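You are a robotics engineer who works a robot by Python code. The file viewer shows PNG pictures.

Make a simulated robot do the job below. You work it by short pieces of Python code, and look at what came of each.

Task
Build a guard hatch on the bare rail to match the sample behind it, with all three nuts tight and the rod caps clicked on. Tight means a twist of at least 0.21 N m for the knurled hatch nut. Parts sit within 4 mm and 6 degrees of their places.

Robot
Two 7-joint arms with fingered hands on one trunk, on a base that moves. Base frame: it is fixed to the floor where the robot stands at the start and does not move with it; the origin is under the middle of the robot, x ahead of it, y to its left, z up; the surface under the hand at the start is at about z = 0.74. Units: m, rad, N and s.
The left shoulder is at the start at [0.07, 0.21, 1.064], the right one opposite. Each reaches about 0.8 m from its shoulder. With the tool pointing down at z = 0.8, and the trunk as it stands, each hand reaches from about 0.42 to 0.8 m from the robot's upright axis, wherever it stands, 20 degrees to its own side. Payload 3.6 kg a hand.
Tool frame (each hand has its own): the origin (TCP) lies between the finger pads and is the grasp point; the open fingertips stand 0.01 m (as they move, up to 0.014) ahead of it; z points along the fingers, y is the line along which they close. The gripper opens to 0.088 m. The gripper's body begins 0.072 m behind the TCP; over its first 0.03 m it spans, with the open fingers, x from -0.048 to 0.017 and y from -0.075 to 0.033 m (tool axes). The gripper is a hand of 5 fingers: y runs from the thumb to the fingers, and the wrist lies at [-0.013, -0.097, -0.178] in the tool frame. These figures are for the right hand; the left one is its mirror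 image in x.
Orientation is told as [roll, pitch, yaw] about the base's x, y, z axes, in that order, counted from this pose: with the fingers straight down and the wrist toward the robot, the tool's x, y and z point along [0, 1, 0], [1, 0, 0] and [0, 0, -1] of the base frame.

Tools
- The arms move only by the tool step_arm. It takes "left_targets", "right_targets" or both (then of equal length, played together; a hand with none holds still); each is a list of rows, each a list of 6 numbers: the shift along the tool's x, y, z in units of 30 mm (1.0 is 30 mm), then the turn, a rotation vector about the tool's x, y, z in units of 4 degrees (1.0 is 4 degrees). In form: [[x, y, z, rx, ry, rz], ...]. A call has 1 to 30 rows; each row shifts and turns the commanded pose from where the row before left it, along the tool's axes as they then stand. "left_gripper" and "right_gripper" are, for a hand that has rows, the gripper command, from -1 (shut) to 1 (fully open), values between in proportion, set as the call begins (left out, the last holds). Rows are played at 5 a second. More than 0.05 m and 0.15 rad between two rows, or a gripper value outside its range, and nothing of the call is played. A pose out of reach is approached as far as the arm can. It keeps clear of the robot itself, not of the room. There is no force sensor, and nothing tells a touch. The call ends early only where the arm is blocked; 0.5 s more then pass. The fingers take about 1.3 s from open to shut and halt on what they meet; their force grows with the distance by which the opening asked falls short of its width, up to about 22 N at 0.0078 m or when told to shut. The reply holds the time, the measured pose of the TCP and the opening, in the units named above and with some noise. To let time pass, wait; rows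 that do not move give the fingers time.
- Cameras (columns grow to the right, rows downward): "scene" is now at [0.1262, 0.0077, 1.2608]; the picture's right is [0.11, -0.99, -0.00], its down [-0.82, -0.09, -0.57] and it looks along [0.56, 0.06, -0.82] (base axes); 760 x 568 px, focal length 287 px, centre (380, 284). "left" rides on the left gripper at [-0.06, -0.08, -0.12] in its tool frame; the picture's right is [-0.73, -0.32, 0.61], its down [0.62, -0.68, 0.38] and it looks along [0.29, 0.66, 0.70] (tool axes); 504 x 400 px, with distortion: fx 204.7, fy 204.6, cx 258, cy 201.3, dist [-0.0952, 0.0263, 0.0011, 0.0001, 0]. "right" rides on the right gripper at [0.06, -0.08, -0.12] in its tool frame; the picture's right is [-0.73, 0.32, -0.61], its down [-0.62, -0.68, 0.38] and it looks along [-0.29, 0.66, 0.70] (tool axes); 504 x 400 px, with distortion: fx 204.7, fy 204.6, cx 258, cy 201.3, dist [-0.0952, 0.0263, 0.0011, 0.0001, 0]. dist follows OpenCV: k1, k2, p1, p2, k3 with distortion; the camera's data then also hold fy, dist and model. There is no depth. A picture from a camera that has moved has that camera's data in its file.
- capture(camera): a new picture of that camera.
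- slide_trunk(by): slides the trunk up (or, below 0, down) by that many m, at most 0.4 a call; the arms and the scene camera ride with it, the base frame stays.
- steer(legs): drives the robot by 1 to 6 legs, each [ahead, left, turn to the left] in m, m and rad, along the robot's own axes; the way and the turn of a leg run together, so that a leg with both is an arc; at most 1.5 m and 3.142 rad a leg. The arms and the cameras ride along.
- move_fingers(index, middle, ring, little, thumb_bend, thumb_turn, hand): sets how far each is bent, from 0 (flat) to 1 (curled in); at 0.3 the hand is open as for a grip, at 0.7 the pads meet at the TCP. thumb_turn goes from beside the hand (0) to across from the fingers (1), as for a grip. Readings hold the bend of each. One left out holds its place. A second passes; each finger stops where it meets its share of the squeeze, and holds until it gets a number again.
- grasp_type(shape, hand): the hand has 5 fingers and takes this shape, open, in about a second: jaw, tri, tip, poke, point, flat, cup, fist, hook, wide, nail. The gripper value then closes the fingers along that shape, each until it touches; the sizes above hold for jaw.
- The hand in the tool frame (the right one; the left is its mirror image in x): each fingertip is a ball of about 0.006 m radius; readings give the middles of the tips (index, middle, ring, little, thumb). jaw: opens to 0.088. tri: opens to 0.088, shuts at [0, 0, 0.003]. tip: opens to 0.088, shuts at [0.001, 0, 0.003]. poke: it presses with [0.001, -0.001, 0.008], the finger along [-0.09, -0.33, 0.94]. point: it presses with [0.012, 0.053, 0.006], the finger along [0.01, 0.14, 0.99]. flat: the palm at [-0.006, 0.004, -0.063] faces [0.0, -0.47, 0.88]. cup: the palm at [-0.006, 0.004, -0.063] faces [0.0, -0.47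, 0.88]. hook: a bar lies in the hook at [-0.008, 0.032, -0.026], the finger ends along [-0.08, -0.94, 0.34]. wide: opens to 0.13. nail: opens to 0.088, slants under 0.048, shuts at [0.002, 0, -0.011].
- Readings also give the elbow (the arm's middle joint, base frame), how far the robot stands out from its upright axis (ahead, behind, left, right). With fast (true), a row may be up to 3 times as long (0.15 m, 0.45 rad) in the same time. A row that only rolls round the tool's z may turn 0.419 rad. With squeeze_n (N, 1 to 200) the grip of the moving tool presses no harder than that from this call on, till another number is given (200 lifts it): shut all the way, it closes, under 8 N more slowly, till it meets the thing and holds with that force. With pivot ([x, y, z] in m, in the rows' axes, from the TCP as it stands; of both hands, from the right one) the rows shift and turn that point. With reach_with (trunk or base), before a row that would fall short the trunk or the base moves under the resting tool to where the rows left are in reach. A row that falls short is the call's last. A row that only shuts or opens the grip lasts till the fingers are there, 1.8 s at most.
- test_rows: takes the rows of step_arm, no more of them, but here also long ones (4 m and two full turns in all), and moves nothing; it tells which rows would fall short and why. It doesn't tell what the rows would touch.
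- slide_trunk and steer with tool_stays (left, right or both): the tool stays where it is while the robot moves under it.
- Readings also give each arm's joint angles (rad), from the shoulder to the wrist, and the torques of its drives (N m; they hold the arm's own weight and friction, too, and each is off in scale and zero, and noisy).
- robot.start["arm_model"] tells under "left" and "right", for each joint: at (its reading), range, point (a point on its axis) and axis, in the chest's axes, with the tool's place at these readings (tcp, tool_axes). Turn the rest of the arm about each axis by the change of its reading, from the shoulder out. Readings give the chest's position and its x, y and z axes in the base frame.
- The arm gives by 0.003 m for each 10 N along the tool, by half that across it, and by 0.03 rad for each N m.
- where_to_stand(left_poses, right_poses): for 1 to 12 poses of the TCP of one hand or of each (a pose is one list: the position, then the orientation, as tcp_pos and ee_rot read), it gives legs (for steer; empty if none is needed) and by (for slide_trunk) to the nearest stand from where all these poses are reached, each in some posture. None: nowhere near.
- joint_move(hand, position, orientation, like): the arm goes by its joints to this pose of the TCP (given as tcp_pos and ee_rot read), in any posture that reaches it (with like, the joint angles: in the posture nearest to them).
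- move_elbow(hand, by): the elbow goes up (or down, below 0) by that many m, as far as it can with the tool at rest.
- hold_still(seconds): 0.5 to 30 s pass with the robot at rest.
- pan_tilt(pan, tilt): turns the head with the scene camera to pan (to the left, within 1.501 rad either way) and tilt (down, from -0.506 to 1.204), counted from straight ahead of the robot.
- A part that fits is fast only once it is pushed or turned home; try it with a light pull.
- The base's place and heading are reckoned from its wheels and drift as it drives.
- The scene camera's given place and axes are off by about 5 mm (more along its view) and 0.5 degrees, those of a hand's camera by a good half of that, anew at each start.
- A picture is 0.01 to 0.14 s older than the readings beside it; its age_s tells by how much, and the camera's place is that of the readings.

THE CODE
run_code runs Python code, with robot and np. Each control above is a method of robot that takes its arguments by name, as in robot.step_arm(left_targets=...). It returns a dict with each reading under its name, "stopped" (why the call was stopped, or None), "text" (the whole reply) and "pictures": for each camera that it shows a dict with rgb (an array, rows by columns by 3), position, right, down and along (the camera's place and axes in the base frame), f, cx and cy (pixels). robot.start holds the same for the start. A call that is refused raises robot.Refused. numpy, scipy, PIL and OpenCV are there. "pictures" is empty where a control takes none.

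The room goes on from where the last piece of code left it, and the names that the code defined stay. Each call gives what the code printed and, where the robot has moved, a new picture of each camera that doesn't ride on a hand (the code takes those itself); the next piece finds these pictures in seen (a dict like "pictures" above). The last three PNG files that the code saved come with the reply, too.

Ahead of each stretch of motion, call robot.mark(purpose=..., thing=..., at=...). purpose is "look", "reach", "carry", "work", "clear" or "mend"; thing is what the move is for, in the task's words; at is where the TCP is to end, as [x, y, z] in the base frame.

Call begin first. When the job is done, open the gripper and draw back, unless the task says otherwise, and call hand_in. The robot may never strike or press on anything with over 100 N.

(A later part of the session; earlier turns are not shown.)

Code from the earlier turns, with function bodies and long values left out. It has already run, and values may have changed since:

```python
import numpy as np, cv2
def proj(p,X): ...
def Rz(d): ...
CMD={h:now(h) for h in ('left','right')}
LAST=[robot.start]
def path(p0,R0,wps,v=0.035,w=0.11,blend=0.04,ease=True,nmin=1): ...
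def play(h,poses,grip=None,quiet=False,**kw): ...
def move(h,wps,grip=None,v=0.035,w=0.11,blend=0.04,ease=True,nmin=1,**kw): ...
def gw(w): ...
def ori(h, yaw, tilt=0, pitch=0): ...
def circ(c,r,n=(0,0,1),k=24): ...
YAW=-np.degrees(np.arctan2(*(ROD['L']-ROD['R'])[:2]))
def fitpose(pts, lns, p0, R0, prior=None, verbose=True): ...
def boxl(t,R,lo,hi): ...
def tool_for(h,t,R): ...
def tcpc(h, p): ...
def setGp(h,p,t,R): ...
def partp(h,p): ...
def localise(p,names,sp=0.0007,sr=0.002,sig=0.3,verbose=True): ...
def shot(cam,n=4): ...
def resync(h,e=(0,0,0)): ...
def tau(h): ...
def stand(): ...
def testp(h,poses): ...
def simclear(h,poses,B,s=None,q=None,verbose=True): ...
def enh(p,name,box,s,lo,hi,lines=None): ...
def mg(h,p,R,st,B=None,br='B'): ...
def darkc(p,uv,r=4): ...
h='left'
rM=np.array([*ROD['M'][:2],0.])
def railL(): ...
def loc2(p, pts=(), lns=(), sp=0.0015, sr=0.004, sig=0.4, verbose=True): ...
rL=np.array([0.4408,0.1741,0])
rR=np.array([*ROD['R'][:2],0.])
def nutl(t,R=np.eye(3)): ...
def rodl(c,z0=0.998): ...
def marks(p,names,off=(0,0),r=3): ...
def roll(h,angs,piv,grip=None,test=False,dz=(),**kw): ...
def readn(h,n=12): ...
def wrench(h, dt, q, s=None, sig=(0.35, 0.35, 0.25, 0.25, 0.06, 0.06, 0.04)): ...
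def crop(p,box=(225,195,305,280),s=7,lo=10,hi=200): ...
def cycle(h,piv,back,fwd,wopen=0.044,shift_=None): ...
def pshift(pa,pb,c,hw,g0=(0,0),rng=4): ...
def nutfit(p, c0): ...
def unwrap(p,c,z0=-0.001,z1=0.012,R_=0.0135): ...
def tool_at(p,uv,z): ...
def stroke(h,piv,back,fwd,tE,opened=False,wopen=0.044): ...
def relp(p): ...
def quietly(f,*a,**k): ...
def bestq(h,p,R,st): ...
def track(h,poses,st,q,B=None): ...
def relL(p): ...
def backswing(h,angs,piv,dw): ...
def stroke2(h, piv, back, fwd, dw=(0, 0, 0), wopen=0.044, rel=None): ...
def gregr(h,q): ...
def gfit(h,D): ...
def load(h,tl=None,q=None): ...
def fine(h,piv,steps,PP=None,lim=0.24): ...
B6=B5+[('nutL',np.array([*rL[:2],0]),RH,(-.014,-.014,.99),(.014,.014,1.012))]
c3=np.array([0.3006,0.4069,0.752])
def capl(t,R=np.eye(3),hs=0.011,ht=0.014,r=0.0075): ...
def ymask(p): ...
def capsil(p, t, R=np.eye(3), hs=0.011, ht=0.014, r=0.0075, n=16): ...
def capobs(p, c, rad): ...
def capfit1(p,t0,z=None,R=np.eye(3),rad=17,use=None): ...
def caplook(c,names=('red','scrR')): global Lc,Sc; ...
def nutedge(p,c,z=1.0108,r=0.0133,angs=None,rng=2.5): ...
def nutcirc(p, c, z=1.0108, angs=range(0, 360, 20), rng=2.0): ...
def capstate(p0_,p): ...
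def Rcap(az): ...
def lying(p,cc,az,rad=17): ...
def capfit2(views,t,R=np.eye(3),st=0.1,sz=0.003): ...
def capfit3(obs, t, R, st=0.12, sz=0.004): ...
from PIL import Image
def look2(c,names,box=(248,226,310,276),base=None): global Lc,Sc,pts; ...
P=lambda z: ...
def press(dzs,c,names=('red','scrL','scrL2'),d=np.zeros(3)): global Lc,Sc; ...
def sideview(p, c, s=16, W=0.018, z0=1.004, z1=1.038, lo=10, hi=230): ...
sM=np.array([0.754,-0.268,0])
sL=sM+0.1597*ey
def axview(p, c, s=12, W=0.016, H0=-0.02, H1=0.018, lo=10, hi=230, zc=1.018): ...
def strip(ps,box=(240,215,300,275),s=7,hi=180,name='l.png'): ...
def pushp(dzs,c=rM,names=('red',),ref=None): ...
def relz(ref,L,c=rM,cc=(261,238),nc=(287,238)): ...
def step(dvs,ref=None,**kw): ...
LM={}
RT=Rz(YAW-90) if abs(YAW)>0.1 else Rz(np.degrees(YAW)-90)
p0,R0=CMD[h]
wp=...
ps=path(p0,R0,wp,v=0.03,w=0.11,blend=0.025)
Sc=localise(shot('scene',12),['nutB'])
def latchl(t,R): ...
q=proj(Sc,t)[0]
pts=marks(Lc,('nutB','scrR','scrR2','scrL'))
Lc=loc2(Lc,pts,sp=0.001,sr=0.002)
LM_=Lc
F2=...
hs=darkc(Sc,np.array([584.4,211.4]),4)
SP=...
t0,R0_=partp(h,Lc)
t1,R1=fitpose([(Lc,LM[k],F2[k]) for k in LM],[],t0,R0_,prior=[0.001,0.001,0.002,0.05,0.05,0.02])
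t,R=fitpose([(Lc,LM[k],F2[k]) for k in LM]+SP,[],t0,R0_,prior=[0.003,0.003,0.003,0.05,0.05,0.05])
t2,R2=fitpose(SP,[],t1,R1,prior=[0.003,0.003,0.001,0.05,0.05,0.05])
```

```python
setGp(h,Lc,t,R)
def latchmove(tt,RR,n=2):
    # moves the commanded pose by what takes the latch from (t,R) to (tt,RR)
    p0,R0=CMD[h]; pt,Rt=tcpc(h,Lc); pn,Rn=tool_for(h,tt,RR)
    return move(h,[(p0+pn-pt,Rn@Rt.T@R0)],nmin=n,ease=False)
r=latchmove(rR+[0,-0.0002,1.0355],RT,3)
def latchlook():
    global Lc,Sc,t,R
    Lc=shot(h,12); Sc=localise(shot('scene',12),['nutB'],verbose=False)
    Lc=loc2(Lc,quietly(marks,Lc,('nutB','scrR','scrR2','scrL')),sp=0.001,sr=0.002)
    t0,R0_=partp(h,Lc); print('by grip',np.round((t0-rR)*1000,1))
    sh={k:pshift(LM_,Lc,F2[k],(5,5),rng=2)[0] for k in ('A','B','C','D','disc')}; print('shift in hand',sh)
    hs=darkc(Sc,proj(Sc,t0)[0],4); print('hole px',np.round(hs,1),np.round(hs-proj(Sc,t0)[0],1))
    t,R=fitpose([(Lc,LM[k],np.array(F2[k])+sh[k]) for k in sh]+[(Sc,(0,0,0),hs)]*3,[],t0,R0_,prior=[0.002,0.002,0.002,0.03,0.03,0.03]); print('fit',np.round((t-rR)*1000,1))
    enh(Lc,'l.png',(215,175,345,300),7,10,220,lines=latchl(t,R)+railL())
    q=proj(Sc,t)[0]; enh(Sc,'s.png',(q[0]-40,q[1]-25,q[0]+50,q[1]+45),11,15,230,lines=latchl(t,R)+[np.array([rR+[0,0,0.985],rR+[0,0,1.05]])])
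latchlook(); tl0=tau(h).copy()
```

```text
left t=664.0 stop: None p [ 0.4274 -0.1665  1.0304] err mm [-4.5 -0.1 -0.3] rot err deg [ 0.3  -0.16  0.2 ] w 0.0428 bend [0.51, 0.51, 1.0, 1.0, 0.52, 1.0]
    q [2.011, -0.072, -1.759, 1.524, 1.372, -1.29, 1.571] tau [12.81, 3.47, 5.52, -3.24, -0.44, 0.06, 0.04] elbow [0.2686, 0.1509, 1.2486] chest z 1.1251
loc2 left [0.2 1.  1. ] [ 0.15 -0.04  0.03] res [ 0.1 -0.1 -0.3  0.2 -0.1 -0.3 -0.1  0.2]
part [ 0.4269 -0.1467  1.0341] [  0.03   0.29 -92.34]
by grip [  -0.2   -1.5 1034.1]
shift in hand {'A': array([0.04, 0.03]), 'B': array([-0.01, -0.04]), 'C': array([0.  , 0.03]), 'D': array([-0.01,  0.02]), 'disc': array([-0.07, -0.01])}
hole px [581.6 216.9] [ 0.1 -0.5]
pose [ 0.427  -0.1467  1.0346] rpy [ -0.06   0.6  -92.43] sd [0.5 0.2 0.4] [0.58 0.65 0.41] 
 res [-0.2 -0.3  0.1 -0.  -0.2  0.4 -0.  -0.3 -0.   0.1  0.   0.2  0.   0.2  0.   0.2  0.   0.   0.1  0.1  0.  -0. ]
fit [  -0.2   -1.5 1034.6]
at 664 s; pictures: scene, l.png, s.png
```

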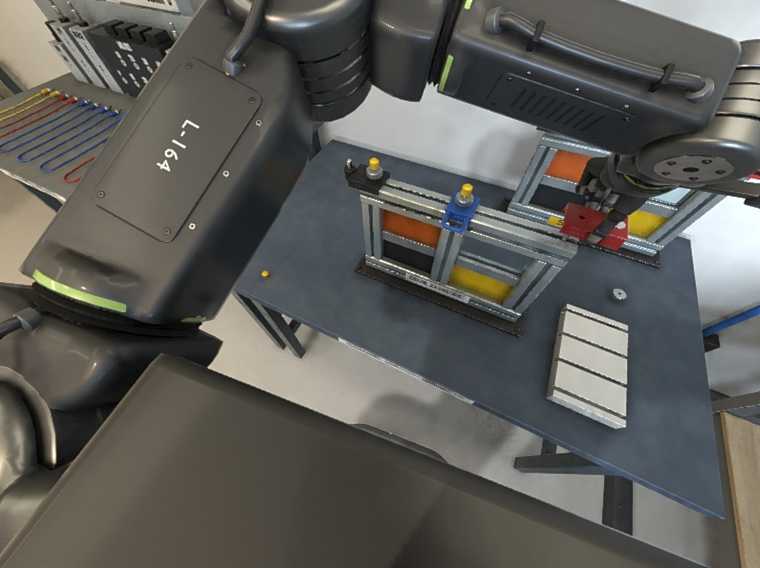

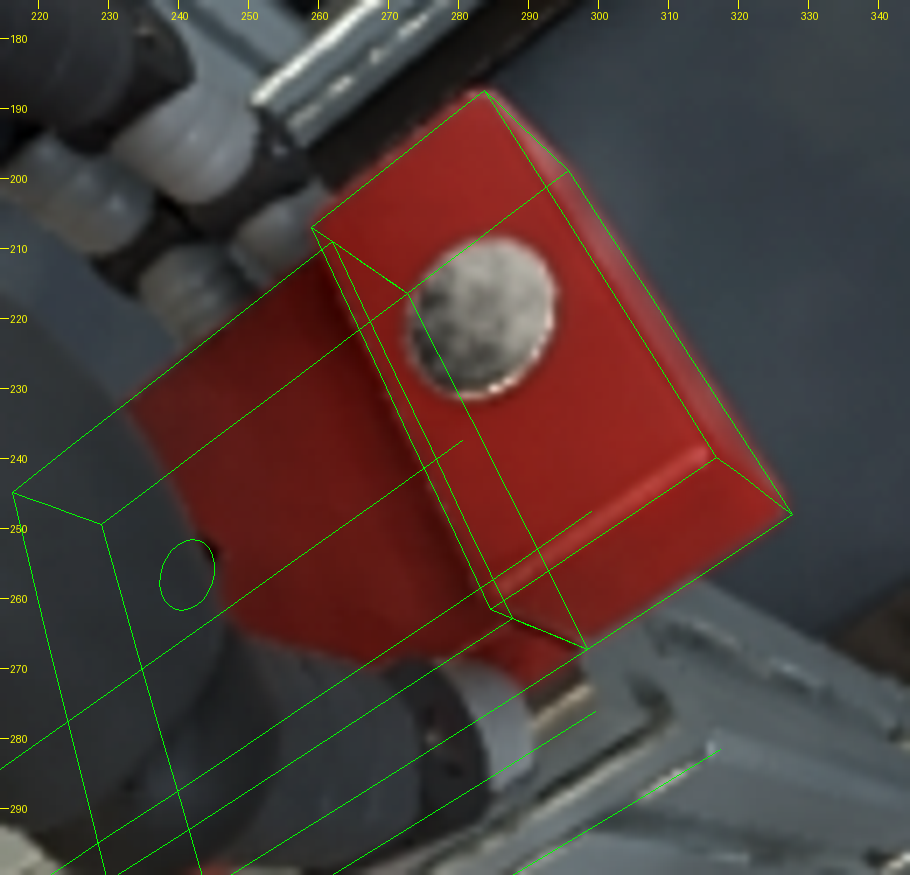

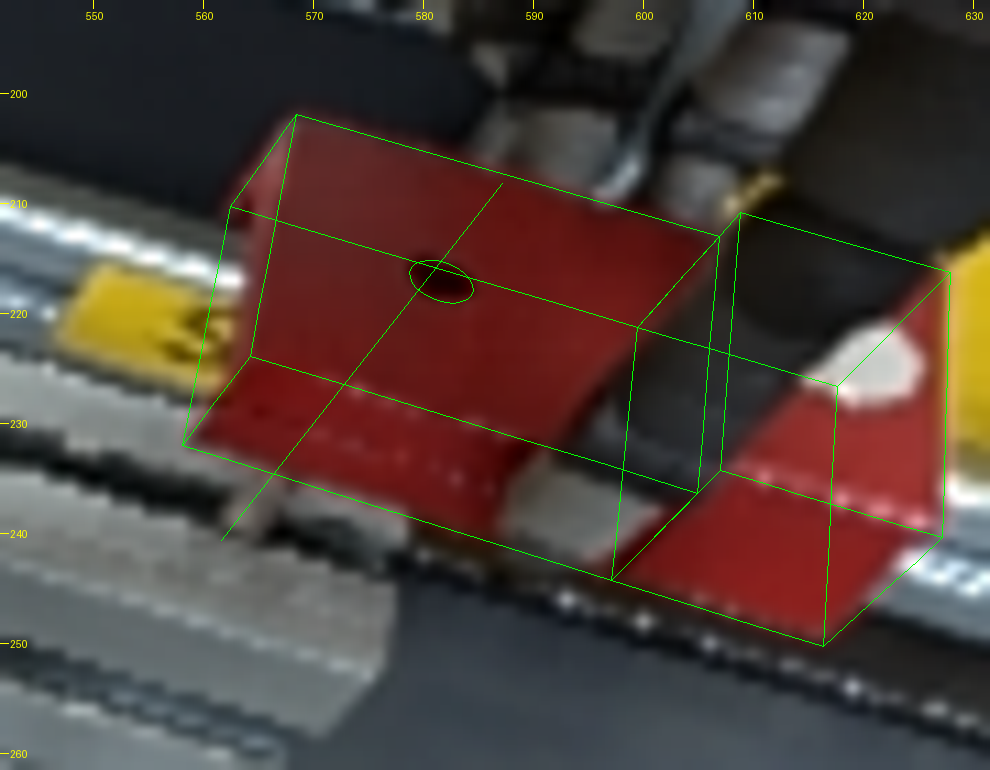

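```python
p0,R0=CMD[h]; d=np.array([0.0002,0.0012,0])
r=play(h,[(p0+d,R0),(p0+d+[0,0,-0.002],R0),(p0+d+[0,0,-0.004],R0),(p0+d+[0,0,-0.006],R0)])
wrench(h,tau(h)-tl0,LAST[0][h+'_joint angles']); latchlook()
```

```text
left t=665.9 stop: None p [ 0.4272 -0.1643  1.0246] err mm [-5.   0.8 -0.1] rot err deg [ 0.31 -0.07  0.29] w 0.0429 bend [0.51, 0.51, 1.0, 1.0, 0.52, 1.0]
    q [2.0, -0.07, -1.768, 1.531, 1.36, -1.283, 1.58] tau [13.42, 3.53, 5.98, -3.03, -0.33, -0.05, 0.09] elbow [0.2691, 0.1496, 1.2485] chest z 1.1251
F [ 0.5 -1.5 -1.6] M [-0.011  0.    -0.08 ] sd Mz 0.061 res [ 0.08 -0.   -0.05  0.08 -0.01  0.    0.  ]
loc2 left [0.8 0.  1.3] [ 0.09 -0.09  0.02] res [ 0.2  0.1 -0.  -0.  -0.2 -1.  -0.3  0.3]
part [ 0.4274 -0.1457  1.0286] [ -0.01   0.24 -92.26]
by grip [   0.2   -0.5 1028.6]
shift in hand {'A': array([-0.44, -0.02]), 'B': array([ 0.01, -0.71]), 'C': array([ 0.01, -0.69]), 'D': array([ 0.44, -0.47]), 'disc': array([-0.09,  0.16])}
hole px [578.3 219.4] [-0.1 -0.3]
pose [ 0.4274 -0.1455  1.0287] rpy [  0.16   0.64 -91.73] sd [0.5 0.2 0.5] [0.59 0.66 0.4 ] 
 res [-0.1 -0.2  0.2  0.  -0.3  0.4 -0.1 -0.2 -0.  -0.2  0.   0.3  0.   0.3  0.   0.3 -0.   0.   0.   0.1 -0.   0.1]
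fit [   0.2   -0.3 1028.7]
at 666 s; pictures: scene, l.png, s.png
```

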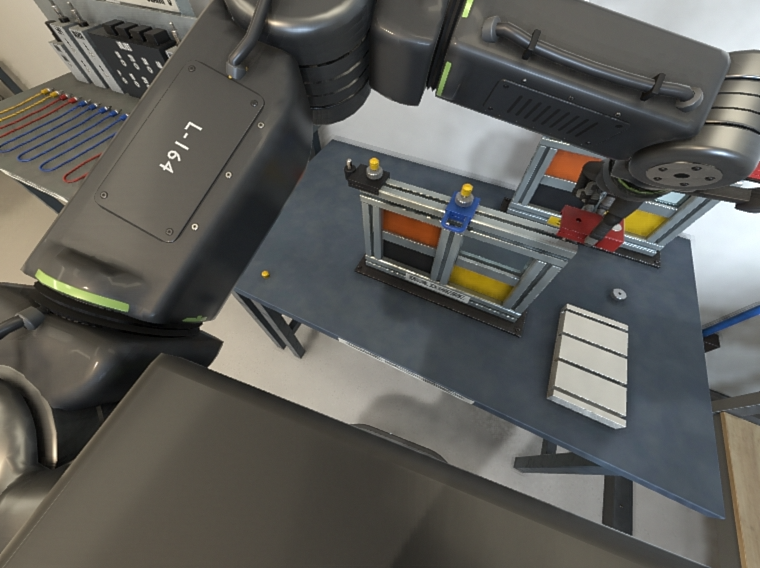

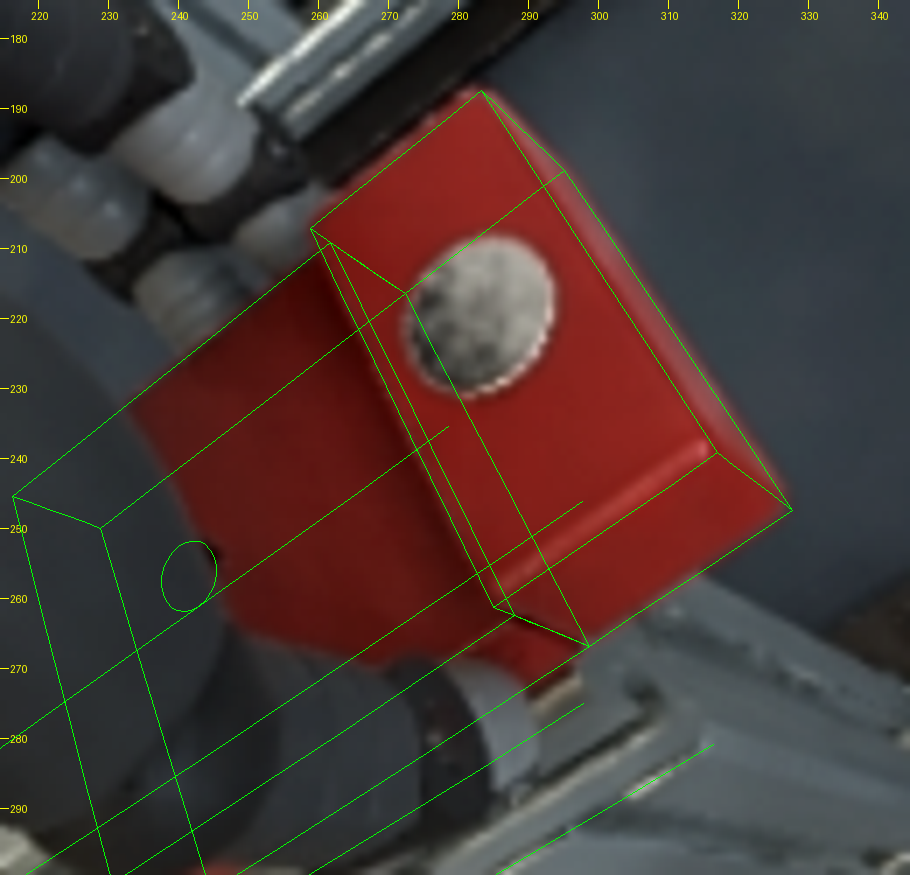

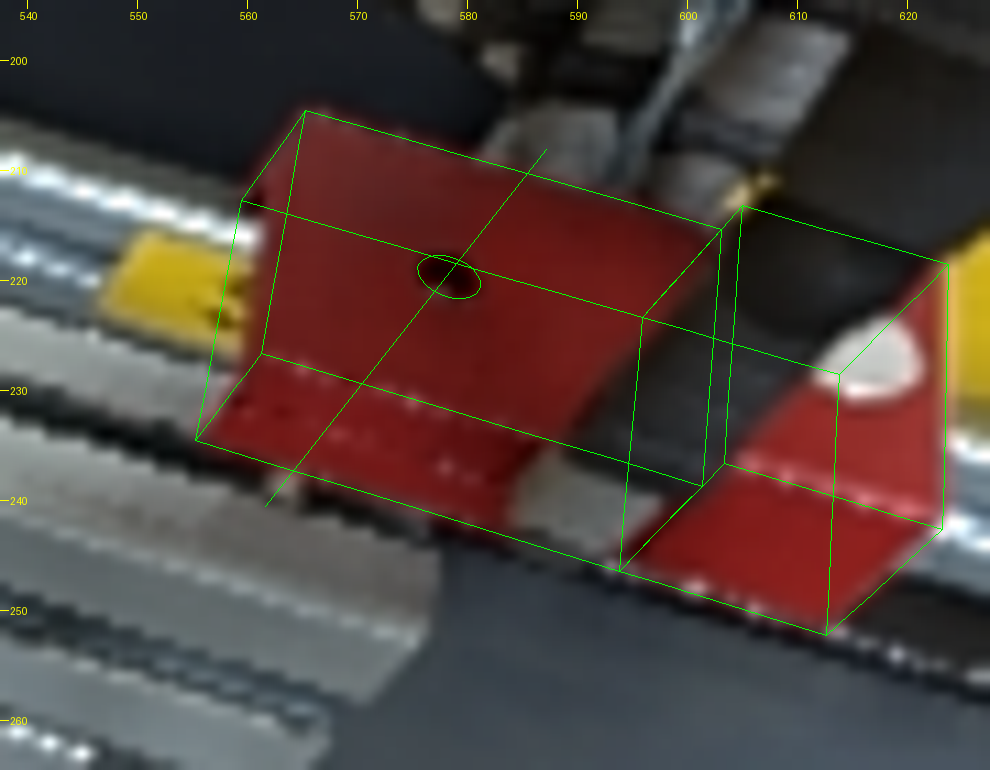

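```python
p0,R0=CMD[h]
r=move(h,[(p0+[0,0,-0.0205],Rz(-0.3)@R0)],v=0.006)
wrench(h,tau(h)-tl0,LAST[0][h+'_joint angles'])
def latchlook(hole=True):
    global Lc,Sc,t,R
    Lc=shot(h,12); Sc=localise(shot('scene',12),['nutB'],verbose=False)
    Lc=loc2(Lc,quietly(marks,Lc,('nutB','scrR','scrR2','scrL')),sp=0.001,sr=0.002)
    t0,R0_=partp(h,Lc); print('by grip',np.round((t0-rR)*1000,1))
    sh={k:pshift(LM_,Lc,F2[k],(5,5),rng=2)[0] for k in ('A','B','C','D','disc')}; print('shift in hand',sh)
    t,R=t0,R0_
    enh(Lc,'l.png',(215,175,345,310),7,10,220,lines=latchl(t,R)+railL())
    q=proj(Sc,t)[0]; enh(Sc,'s.png',(q[0]-40,q[1]-30,q[0]+50,q[1]+40),11,15,230,lines=latchl(t,R)+[np.array([rR+[0,0,0.985],rR+[0,0,1.05]])])
latchlook()
```

```text
left t=667.3 stop: None p [ 0.4269 -0.1639  1.0042] err mm [-5.3  1.2  0. ] rot err deg [ 0.35 -0.11 -0.  ] w 0.0425 bend [0.51, 0.51, 1.0, 1.0, 0.52, 1.0]
    q [1.92, -0.061, -1.74, 1.55, 1.276, -1.314, 1.588] tau [12.79, 2.28, 5.77, -3.07, -0.54, -0.01, 0.09] elbow [0.2732, 0.1556, 1.2254] chest z 1.1247
F [-0.7 -0.4 -0.2] M [-0.095  0.102 -0.11 ] sd Mz 0.061 res [-0.17 -0.93  0.09  0.12 -0.06 -0.06  0.01]
loc2 left [0.1 0.1 2.3] [ 0.13 -0.03  0.05] res [ 0.2  0.   0.   0.1 -0.3 -1.4 -0.3  0.5]
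part [ 0.4264 -0.1451  1.0092] [ -0.04   0.32 -92.81]
by grip [  -0.8    0.1 1009.2]
shift in hand {'A': array([-0.43,  0.16]), 'B': array([-0.88,  1.58]), 'C': array([-0.66,  1.19]), 'D': array([-1.05,  1.3 ]), 'disc': array([ 0.12, -0.15])}
at 667 s; pictures: scene, l.png, s.png
```

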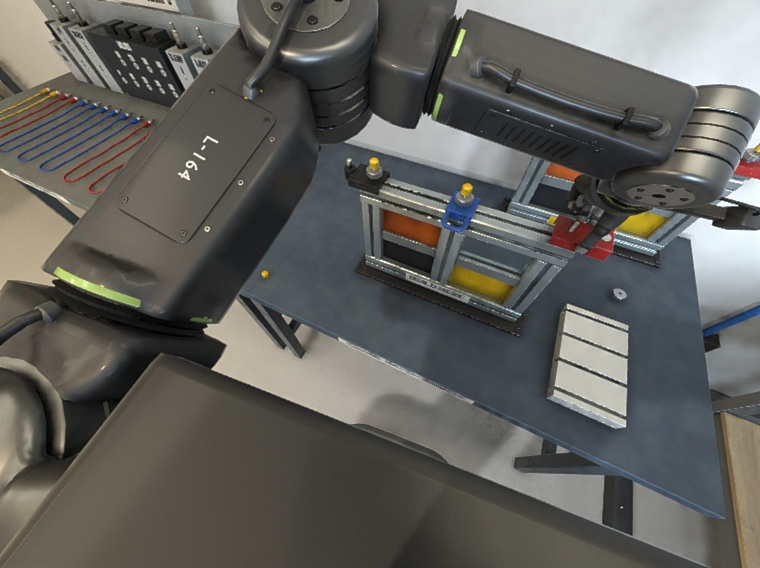

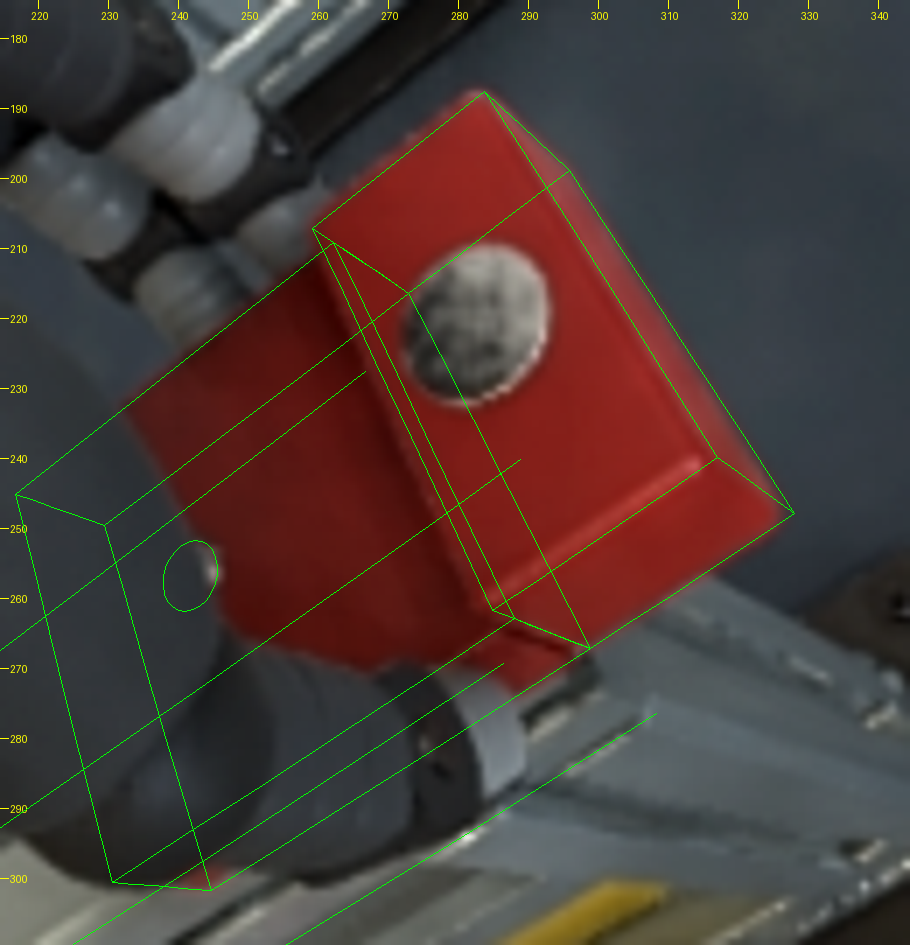

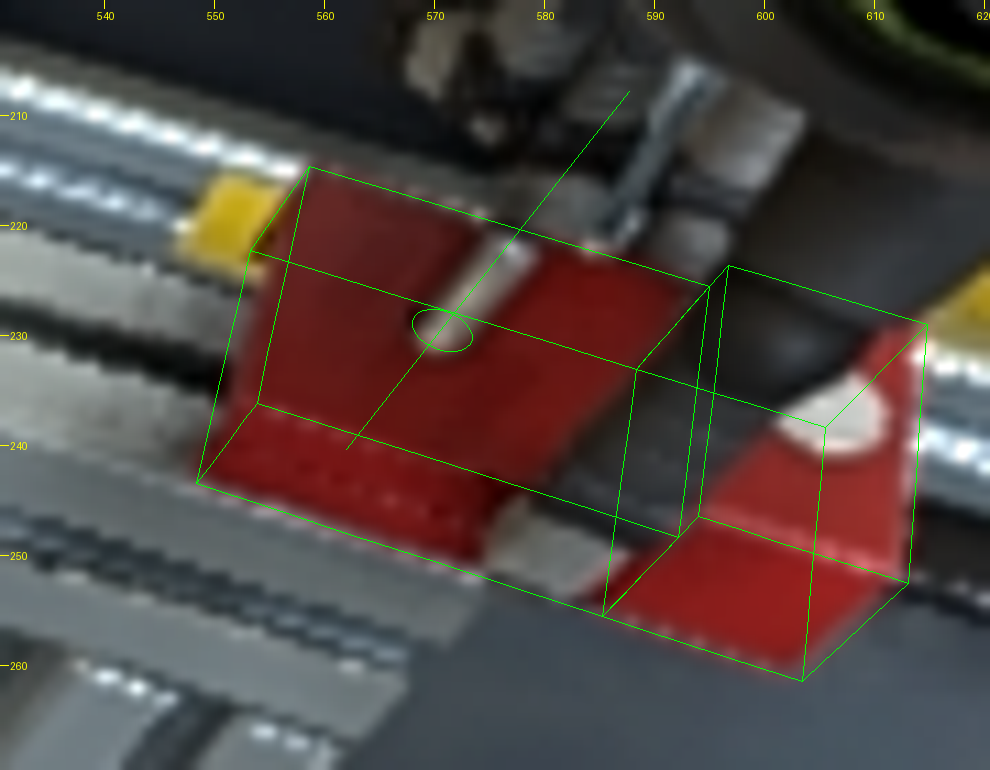

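```python
p0,R0=CMD[h]
r=move(h,[(p0+[0.0004,0.0005,-0.0135],R0)],v=0.004)
wrench(h,tau(h)-tl0,LAST[0][h+'_joint angles']); latchlook()
```

```text
left t=668.9 stop: None p [ 0.4275 -0.1638  0.9936] err mm [-5.   0.9  2.9] rot err deg [ 0.39 -0.01 -0.06] w 0.0375 bend [0.54, 0.54, 1.0, 1.0, 0.53, 1.0]
    q [1.901, -0.063, -1.754, 1.553, 1.253, -1.304, 1.602] tau [10.02, 1.02, 3.75, -1.44, 0.25, 0.07, 0.09] elbow [0.28, 0.1521, 1.221] chest z 1.1239
F [-1.2 -1.5  6.7] M [-0.127  0.082 -0.141] sd Mz 0.061 res [ 0.05 -0.73 -0.08  0.46 -0.08 -0.05  0.02]
loc2 left [0.6 0.3 1.7] [ 0.1  -0.08  0.07] res [-0.1 -0.1 -0.6  0.2  0.4 -1.  -0.2  0.4]
part [ 0.4277 -0.1447  0.9981] [ -0.09   0.33 -92.85]
by grip [  0.5   0.5 998.1]
shift in hand {'A': array([ 0.93, -0.69]), 'B': array([1.47, 0.42]), 'C': array([1.54, 0.03]), 'D': array([1.46, 0.43]), 'disc': array([ 0.22, -0.16])}
at 669 s; pictures: scene, l.png, s.png
```

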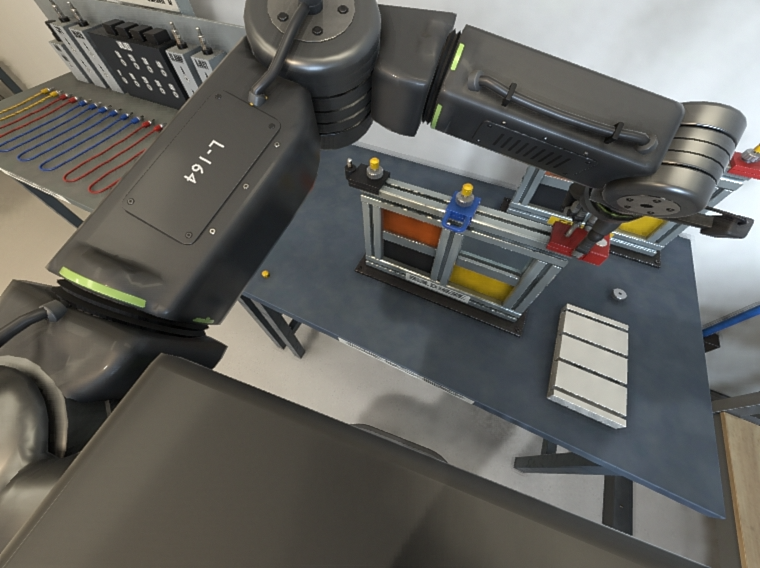

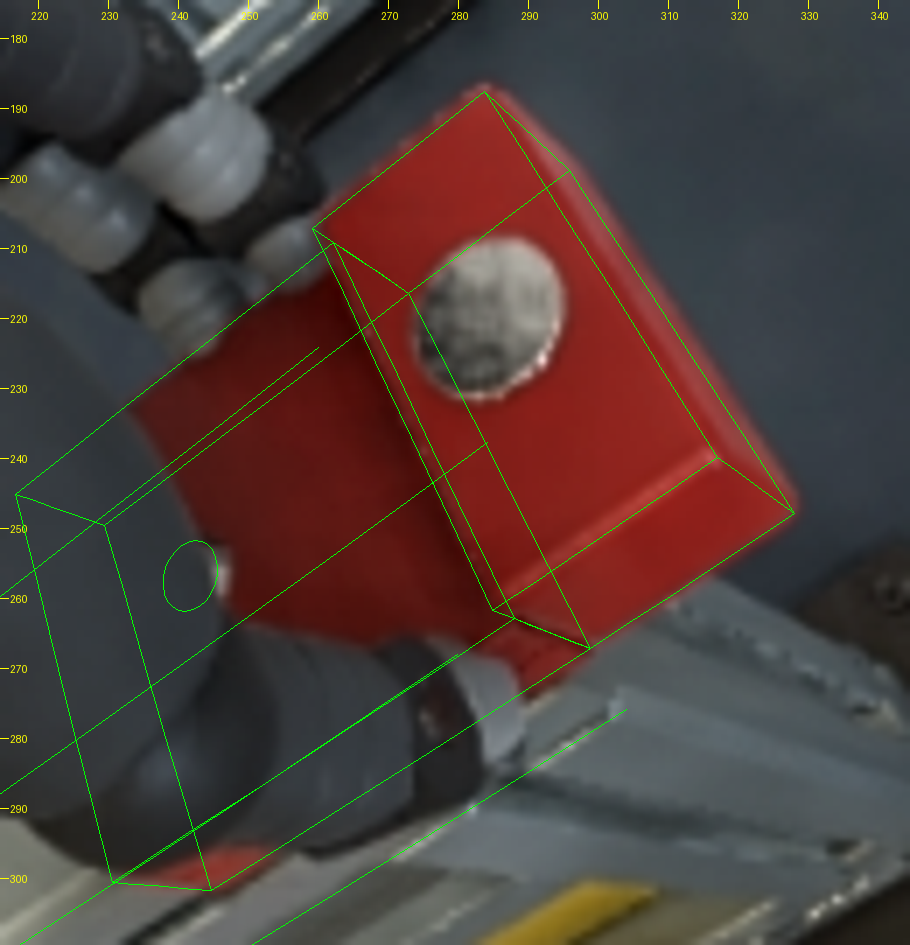

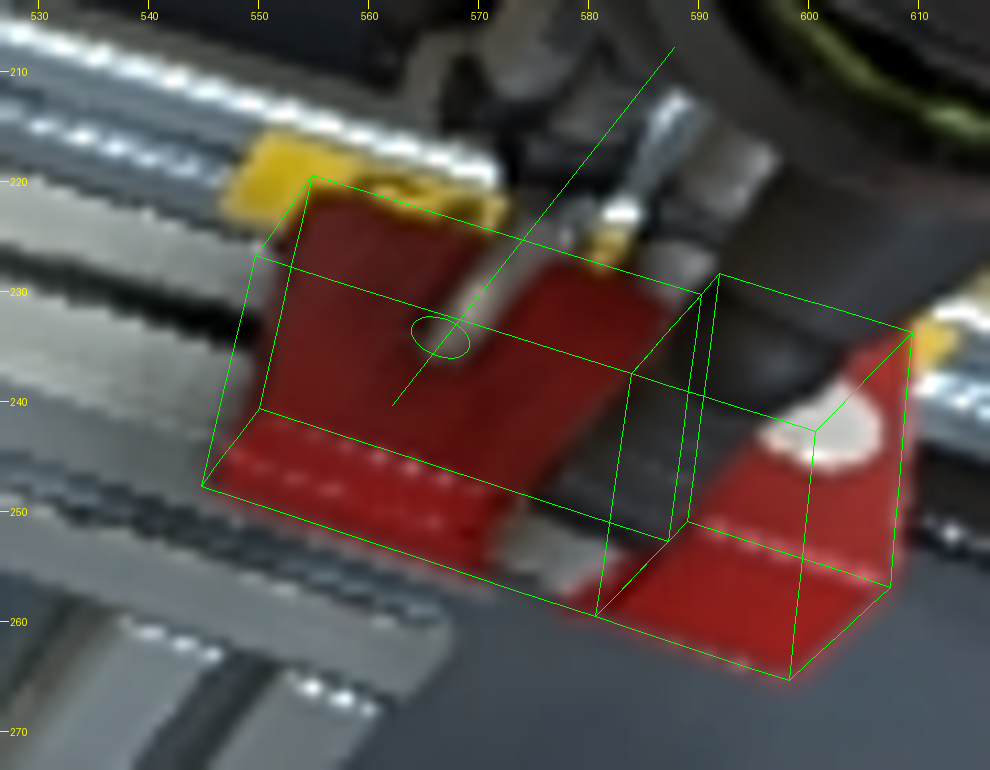

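```python
robot.mark(purpose='clear',thing='red latch',at=[0.425,-0.16,1.06])
p0,R0=CMD[h]
r=play(h,[(p0+[0,0,0.002],R0)],grip=gw(0.066),squeeze_n=200)
p0,R0=CMD[h]
r=move(h,[(p0+[0,0,0.065],R0)],v=0.025)
Lc=shot(h,12); Sc=localise(shot('scene',12),['nutB'],verbose=False)
Lc=loc2(Lc,quietly(marks,Lc,('nutB','scrR','scrR2','scrL')),sp=0.001,sr=0.002)
t=rR+[0,0,0.997]
q=proj(Lc,t)[0]; enh(Lc,'l.png',(q[0]-50,q[1]-60,q[0]+70,q[1]+40),8,10,220,lines=latchl(t,RT)+rodl(rR))
q=proj(Sc,t)[0]; enh(Sc,'s.png',(q[0]-40,q[1]-30,q[0]+50,q[1]+40),11,15,230,lines=latchl(t,RT)+rodl(rR))
```

```text
left t=669.7 stop: None p [ 0.4281 -0.1609  0.9941] err mm [-4.4  3.7  1.4] rot err deg [ 0.35 -0.1  -0.04] w 0.045 bend [0.49, 0.5, 1.0, 1.0, 0.49, 1.0]
    q [1.901, -0.058, -1.754, 1.559, 1.251, -1.304, 1.602] tau [12.88, 2.49, 5.95, -2.22, -0.35, 0.08, 0.1] elbow [0.282, 0.1565, 1.2171] chest z 1.1244
left t=671.2 stop: None p [ 0.4274 -0.1645  1.0586] err mm [-5.1  0.2  0.9] rot err deg [ 0.33  0.   -0.12] w 0.0671 bend [0.4, 0.41, 0.95, 0.96, 0.39, 0.99]
    q [2.011, -0.054, -1.684, 1.501, 1.381, -1.351, 1.506] tau [13.03, 3.09, 5.39, -3.05, -0.29, 0.12, 0.06] elbow [0.2661, 0.1545, 1.2518] chest z 1.1244
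loc2 left [0.2 0.8 1.2] [ 0.16 -0.04  0.16] res [ 0.1  0.   0.2  0.1 -1.6 -0.9 -0.1  0.6]
at 671 s; pictures: scene, l.png, s.png
```

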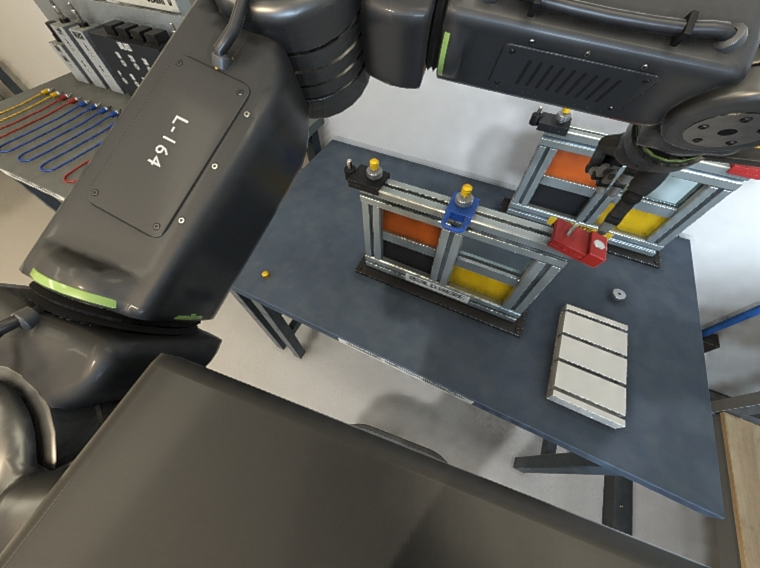

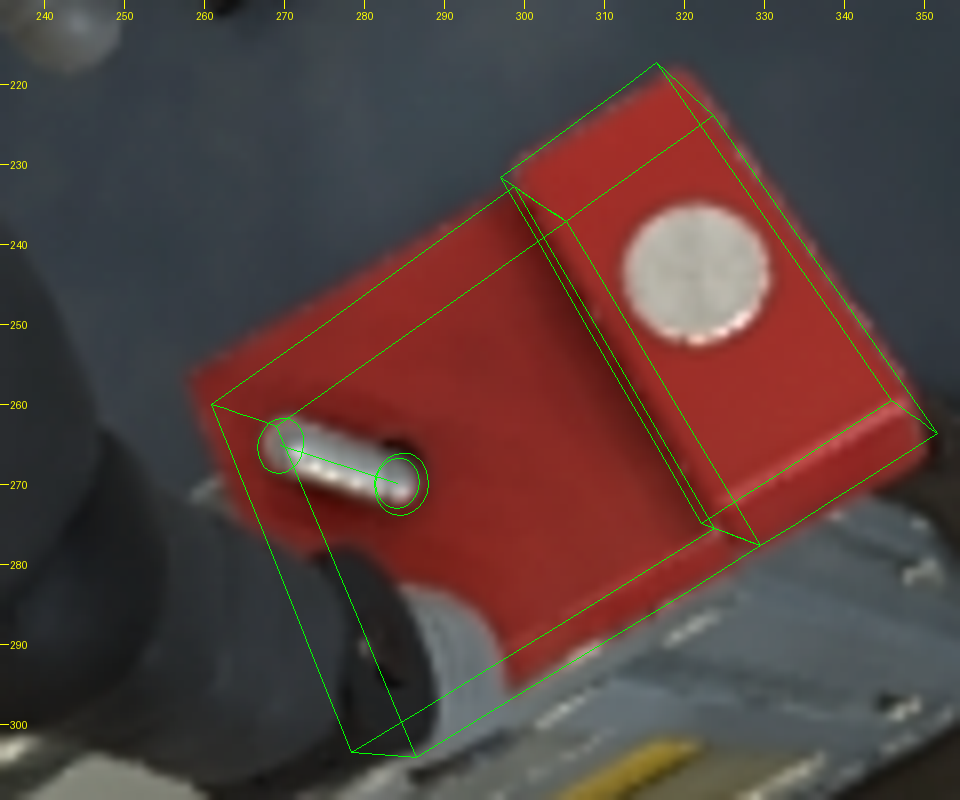

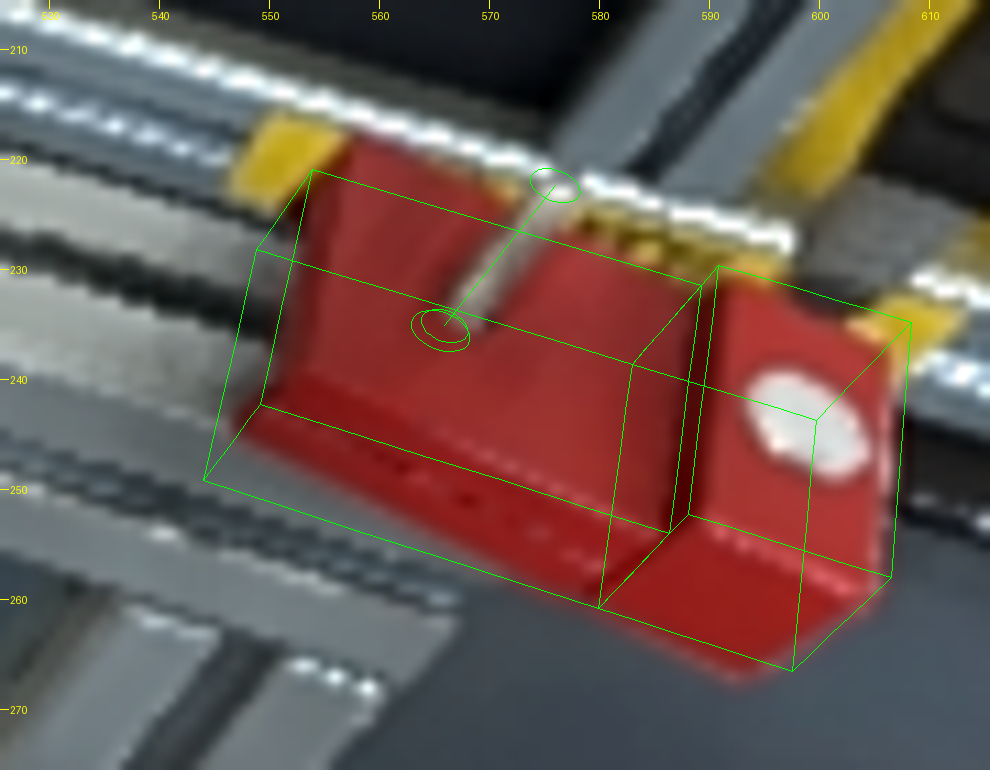

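```python
F3=dict(A=(319.5,217.7),B=(347,260),D=(324,273),E=(298.5,230),disc=(321.5,243.6))
obs=[(Lc,LM[k],F3[k]) for k in F3]+[(Lc,(-0.0195,0.024,0),(258,256.5)),(Sc,(-0.0195,0.0235,0),(557,218)),(Sc,(-0.0195,-0.0235,0),(551.7,240)),(Sc,(-0.0195,-0.0235,-0.016),(547,244.3)),(Sc,LM['B'],(603,259.5)),(Sc,LM['C'],(593,267.5)),(Sc,LM['disc'],(599,244))]
t,R=fitpose(obs,[],rR+[0,0,0.999],RT,prior=[0.003,0.003,0.005,0.2,0.2,0.2]); print(np.round((t-rR)*1000,1))
tLat,RLat=t,R
q=proj(Sc,t)[0]; enh(Sc,'s.png',(q[0]-40,q[1]-30,q[0]+50,q[1]+40),11,15,230,lines=latchl(t,R)+rodl(rR))
```

```text
pose [ 0.4281 -0.1463  1.0003] rpy [  2.13   8.77 -93.47] sd [0.3 0.2 0.5] [0.57 0.85 0.32] 
 res [-0.4 -0.1 -0.3  0.4  0.4 -0.3  0.4  0.2 -0.6  0.   0.3  0.   0.9 -0.3  0.3 -0.8 -1.8  1.1  0.5  0.6  0.3 -0.4 -0.6  0.3  0.1 -0.1  0.1  0.3 -0.1 -0. ]
[   0.9   -1.1 1000.3]
at 671 s; pictures: s.png
```

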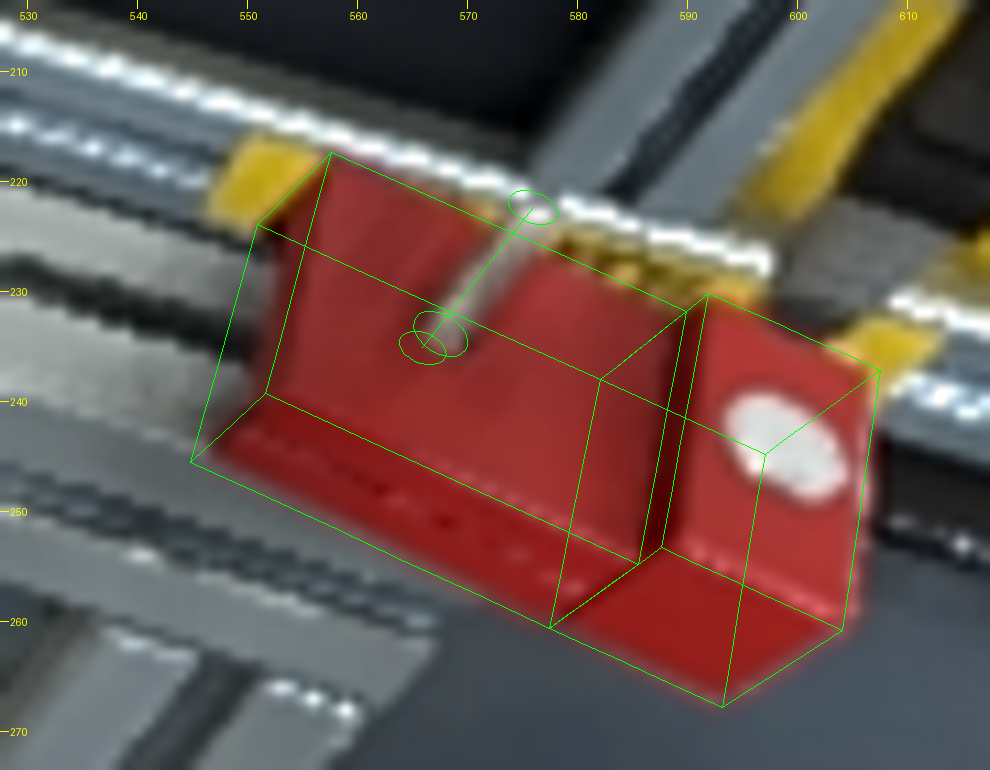

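```python
Rw=Rz(YAW)
B7=B6+[('latch',rR,Rw,(-0.025,-0.056,0.975),(0.025,0.022,1.005)),('capM',rM,Rw,(-0.008,-0.008,1.01),(0.008,0.008,1.034)),('capL',rL,Rw,(-0.008,-0.008,1.01),(0.008,0.008,1.034))]
B7n=[b for b in B7 if b[0]!='table']
st=stand(); print(st)
for yw in (-60,-45,-35,-20,0,20):
    print(yw,[mg('left',np.array([c3[0],c3[1],z]),ori('left',yw),st,B7n) for z in (0.9,0.82,0.751)])
p0,R0=CMD[h]
for yw in (-35,-25):
    Rc=ori(h,yw); pw=np.array([0.305,0.40,0.90])
    ps=path(p0,R0,[(np.array([0.39,-0.08,1.10]),ori(h,-8)),(np.array([0.35,0.15,1.08]),ori(h,-25)),(np.array([0.31,0.35,0.97]),Rc),(pw,Rc)],v=0.045,w=0.12)
    print(len(ps),testp(h,ps+[(np.array([c3[0],c3[1],0.751]),Rc)][:0])); q=simclear(h,ps,B7n)
```

```text
(np.float64(-0.06998950075441139), np.float64(-0.039968542643692206), np.float64(3.906354826172538), 0.060900000000000176)
-60 ['0.24/169', '0.51/186', '0.65/211']
-45 ['0.30/173', '0.50/190', '0.85/214']
-35 ['0.32/175', '0.51/192', '0.78/217']
-20 ['0.33/178', '0.51/195', '0.65/219']
0 ['0.32/182', '0.43/198', '0.55/222']
20 ['0.25/172', '0.34/175', '0.47/197']
16 every row is in reach
[(0, 0.14, 83, 'palm/rodR'), (0, 0.2, 110, 'palm/rodR'), (0, 0.28, 121, 'palm/capM'), (0, 0.36, 110, 'palm/capM'), (0, 0.4, 108, 'palm/capM'), (0, 0.35, 115, 'palm/capM'), (0, 0.3, 117, 'palm/capL'), (0, 0.27, 106, 'palm/capL'), (0, 0.24, 98, 'palm/capL'), (0, 0.24, 90, 'palm/hinge'), (0, 0.27, 85, 'palm/hinge'), (0, 0.32, 96, 'palm/hinge'), (0, 0.32, 118, 'palm/hinge'), (0, 0.38, 141, 'palm/hinge'), (0, 0.45, 159, 'palm/hinge'), (0, 0.49, 168, 'palm/hinge')] 
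 q [ 1.9   1.75 -2.01  1.95  1.82 -0.93 -0.59]
16 every row is in reach
[(0, 0.14, 83, 'palm/rodR'), (0, 0.2, 110, 'palm/rodR'), (0, 0.28, 121, 'palm/capM'), (0, 0.36, 110, 'palm/capM'), (0, 0.4, 108, 'palm/capM'), (0, 0.35, 115, 'palm/capM'), (0, 0.3, 117, 'palm/capL'), (0, 0.27, 106, 'palm/capL'), (0, 0.24, 99, 'palm/capL'), (0, 0.22, 90, 'palm/hinge'), (0, 0.24, 86, 'palm/hinge'), (0, 0.27, 98, 'palm/hinge'), (0, 0.33, 120, 'palm/hinge'), (0, 0.4, 143, 'palm/hinge'), (0, 0.46, 161, 'palm/hinge'), (0, 0.5, 170, 'palm/hinge')] 
 q [ 1.91  1.79 -2.01  2.02  1.66 -0.88 -0.33]
at 671 s; pictures: scene
```

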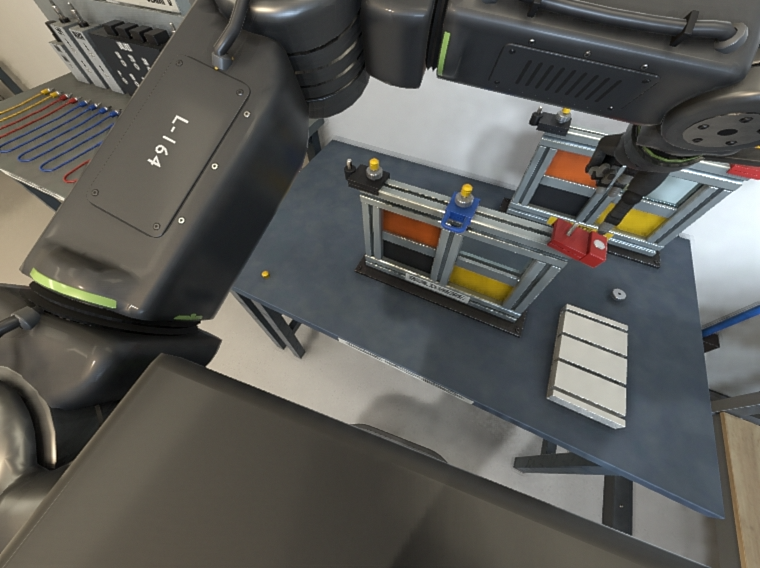

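```python
resync('right',(-0.001,0.003,0.001))
qr=np.array(LAST[0]['right_joint angles']); print(qr, robot.start['arm_model']['right'] if 0 else '')
nB=np.array([0.5705,-0.3709,0.753]); st=stand()
pr0,Rr0=CMD['right']
for yw in (-20,0,10,30,50,70):
    Rn=ori('right',yw)
    ps=path(pr0,Rr0,[(nB+[-0.03,-0.02,0.15],Rn),(nB+[0,0,0.04],Rn),(nB,Rn)],v=0.04,w=0.12)
    q,M_,E_,C_=track('right',ps,st,qr,B7n)
    print(yw,'to nut',len(ps),np.round(M_.min(),2),np.round(M_[-1],2),np.round(E_.max()*1000,1),np.round(C_.min()*1000),np.round(q,2),'| B:',mg('right',nB,Rn,st,B7n),'|',testp('right',ps))
    Rr=ori('right',110); pR=rR+[0,0,1.045]
    ps2=path(nB,Rn,[(nB+[0,0,0.05],Rn),(np.array([0.50,-0.29,1.0]),ori('right',(yw+110)/2)),(pR+[0.01,-0.02,0.03],Rr),(pR,Rr),(pR-[0,0,0.035],Rr)],v=0.04,w=0.12)
    q2,M_,E_,C_=track('right',ps2,st,q,B7n); print('    to rod',np.round(M_.min(),2),np.round(E_.max()*1000,1),np.round(C_[:-4].min()*1000),np.round(q2,2))
    ps3=[(pR-[0,0,0.035],ori('right',a)) for a in np.arange(110,-70,-10)]
    q3,M_,E_,C_=track('right',ps3,st,q2,B7n); print('    roll',np.round(M_,2),np.round(E_*1000))
```

```text
right [ 0.3806 -0.4598  1.154 ] [8.18 0.01 3.95]
[ 0.504  1.95  -0.143  1.778  2.016 -1.203  0.194] 
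-20 to nut 13 0.03 0.03 58.2 80.0 [-1.12  2.54  0.18  1.57  0.78 -0.37  2.09] | B: 0.66/62 | right hand would fall short: row 11, 12, 13 (row 11: joint 1, 2 at its end (1 is at the shoulder); short by 0.008 m and 0.0 rad; another posture of the arm reaches the last pose; with reach_with the robot looks for a place from which the rows are in reach)
    to rod 0.03 43.0 61.0 [-1.03  2.43  0.97  1.58  2.62 -1.15 -1.36]
    roll [0.12 0.17 0.21 0.22 0.22 0.19 0.13 0.04 0.03 0.03 0.04 0.04 0.03 0.03 0.03 0.03 0.03 0.03] [ 0.  0.  0.  0.  0.  0.  0.  0.  0.  0.  0.  0.  0.  0. 15. 35. 54. 72.]
0 to nut 13 0.03 0.03 54.8 82.0 [-1.12  2.54  0.11  1.53  0.18 -0.15  2.41] | B: 0.81/64 | right hand would fall short: row 11, 12, 13 (row 11: joint 1, 2 at its end (1 is at the shoulder); short by 0.005 m and 0.0 rad; another posture of the arm reaches the last pose; with reach_with the robot looks for a place from which the rows are in reach)
    to rod 0.03 39.4 81.0 [-1.03  2.43  0.97  1.58  2.62 -1.15 -1.36]
    roll [0.12 0.17 0.21 0.22 0.22 0.19 0.13 0.04 0.03 0.03 0.04 0.04 0.03 0.03 0.03 0.03 0.03 0.03] [ 0.  0.  0.  0.  0.  0.  0.  0.  0.  0.  0.  0.  0.  0. 15. 35. 54. 72.]
10 to nut 13 0.03 0.03 56.2 84.0 [-1.12  2.54  0.08  1.5   2.33  0.1   0.12] | B: 0.88/66 | right hand would fall short: row 11, 12, 13 (row 11: joint 1 at its end (1 is at the shoulder); short by 0.015 m and 0.0 rad; another posture of the arm reaches the last pose; with reach_with the robot looks for a place from which the rows are in reach)
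    to rod 0.03 40.6 81.0 [-1.03  2.43  0.97  1.58  2.62 -1.15 -1.36]
    roll [0.12 0.17 0.21 0.22 0.22 0.19 0.13 0.04 0.03 0.03 0.04 0.04 0.03 0.03 0.03 0.03 0.03 0.03] [ 0.  0.  0.  0.  0.  0.  0.  0.  0.  0.  0.  0.  0.  0. 15. 35. 54. 72.]
30 to nut 13 0.03 0.03 74.8 90.0 [-1.12  2.38  0.26  1.49  2.83 -0.1  -0.84] | B: 0.86/71 | right hand would fall short: row 11, 12, 13 (row 11: joint 1, 5 at its end (1 is at the shoulder); short by 0.041 m and 0.0 rad; another posture of the arm reaches the last pose; with reach_with the robot looks for a place from which the rows are in reach)
    to rod 0.03 60.6 80.0 [-1.03  2.43  0.97  1.58  2.62 -1.15 -1.36]
    roll [0.12 0.17 0.21 0.22 0.22 0.19 0.13 0.04 0.03 0.03 0.04 0.04 0.03 0.03 0.03 0.03 0.03 0.03] [ 0.  0.  0.  0.  0.  0.  0.  0.  0.  0.  0.  0.  0.  0. 15. 35. 54. 72.]
50 to nut 13 0.03 0.03 95.8 96.0 [-1.12  2.3   0.35  1.46  2.83 -0.32 -1.21] | B: 0.63/77 | right hand would fall short: row 10, 11, 12, 13 (row 10: joint 1, 5 at its end (1 is at the shoulder); short by 0.041 m and 0.0 rad; another posture of the arm reaches the last pose; with reach_with the robot looks for a place from which the rows are in reach)
    to rod 0.03 83.3 81.0 [-1.03  2.43  0.97  1.58  2.62 -1.15 -1.36]
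    roll [0.12 0.17 0.21 0.22 0.22 0.19 0.13 0.04 0.03 0.03 0.04 0.04 0.03 0.03 0.03 0.03 0.03 0.03] [ 0.  0.  0.  0.  0.  0.  0.  0.  0.  0.  0.  0.  0.  0. 15. 35. 54. 72.]
70 to nut 15 0.03 0.03 115.7 101.0 [-1.12  2.28  0.39  1.42  2.83 -0.54 -1.53] | B: -- | right hand would fall short: row 10, 11, 12, 13, 14, 15 (row 10: joint 1, 5 at its end (1 is at the shoulder); short by 0.005 m and 0.017 rad; the last pose is in reach with the trunk moved by -0.05 m; with reach_with the robot looks for a place from which the rows are in reach)
    to rod 0.03 103.6 79.0 [-1.03  2.43  0.97  1.58  2.62 -1.15 -1.36]
    roll [0.12 0.17 0.21 0.22 0.22 0.19 0.13 0.04 0.03 0.03 0.04 0.04 0.03 0.03 0.03 0.03 0.03 0.03] [ 0.  0.  0.  0.  0.  0.  0.  0.  0.  0.  0.  0.  0.  0. 15. 35. 54. 72.]
at 671 s; pictures: scene
```

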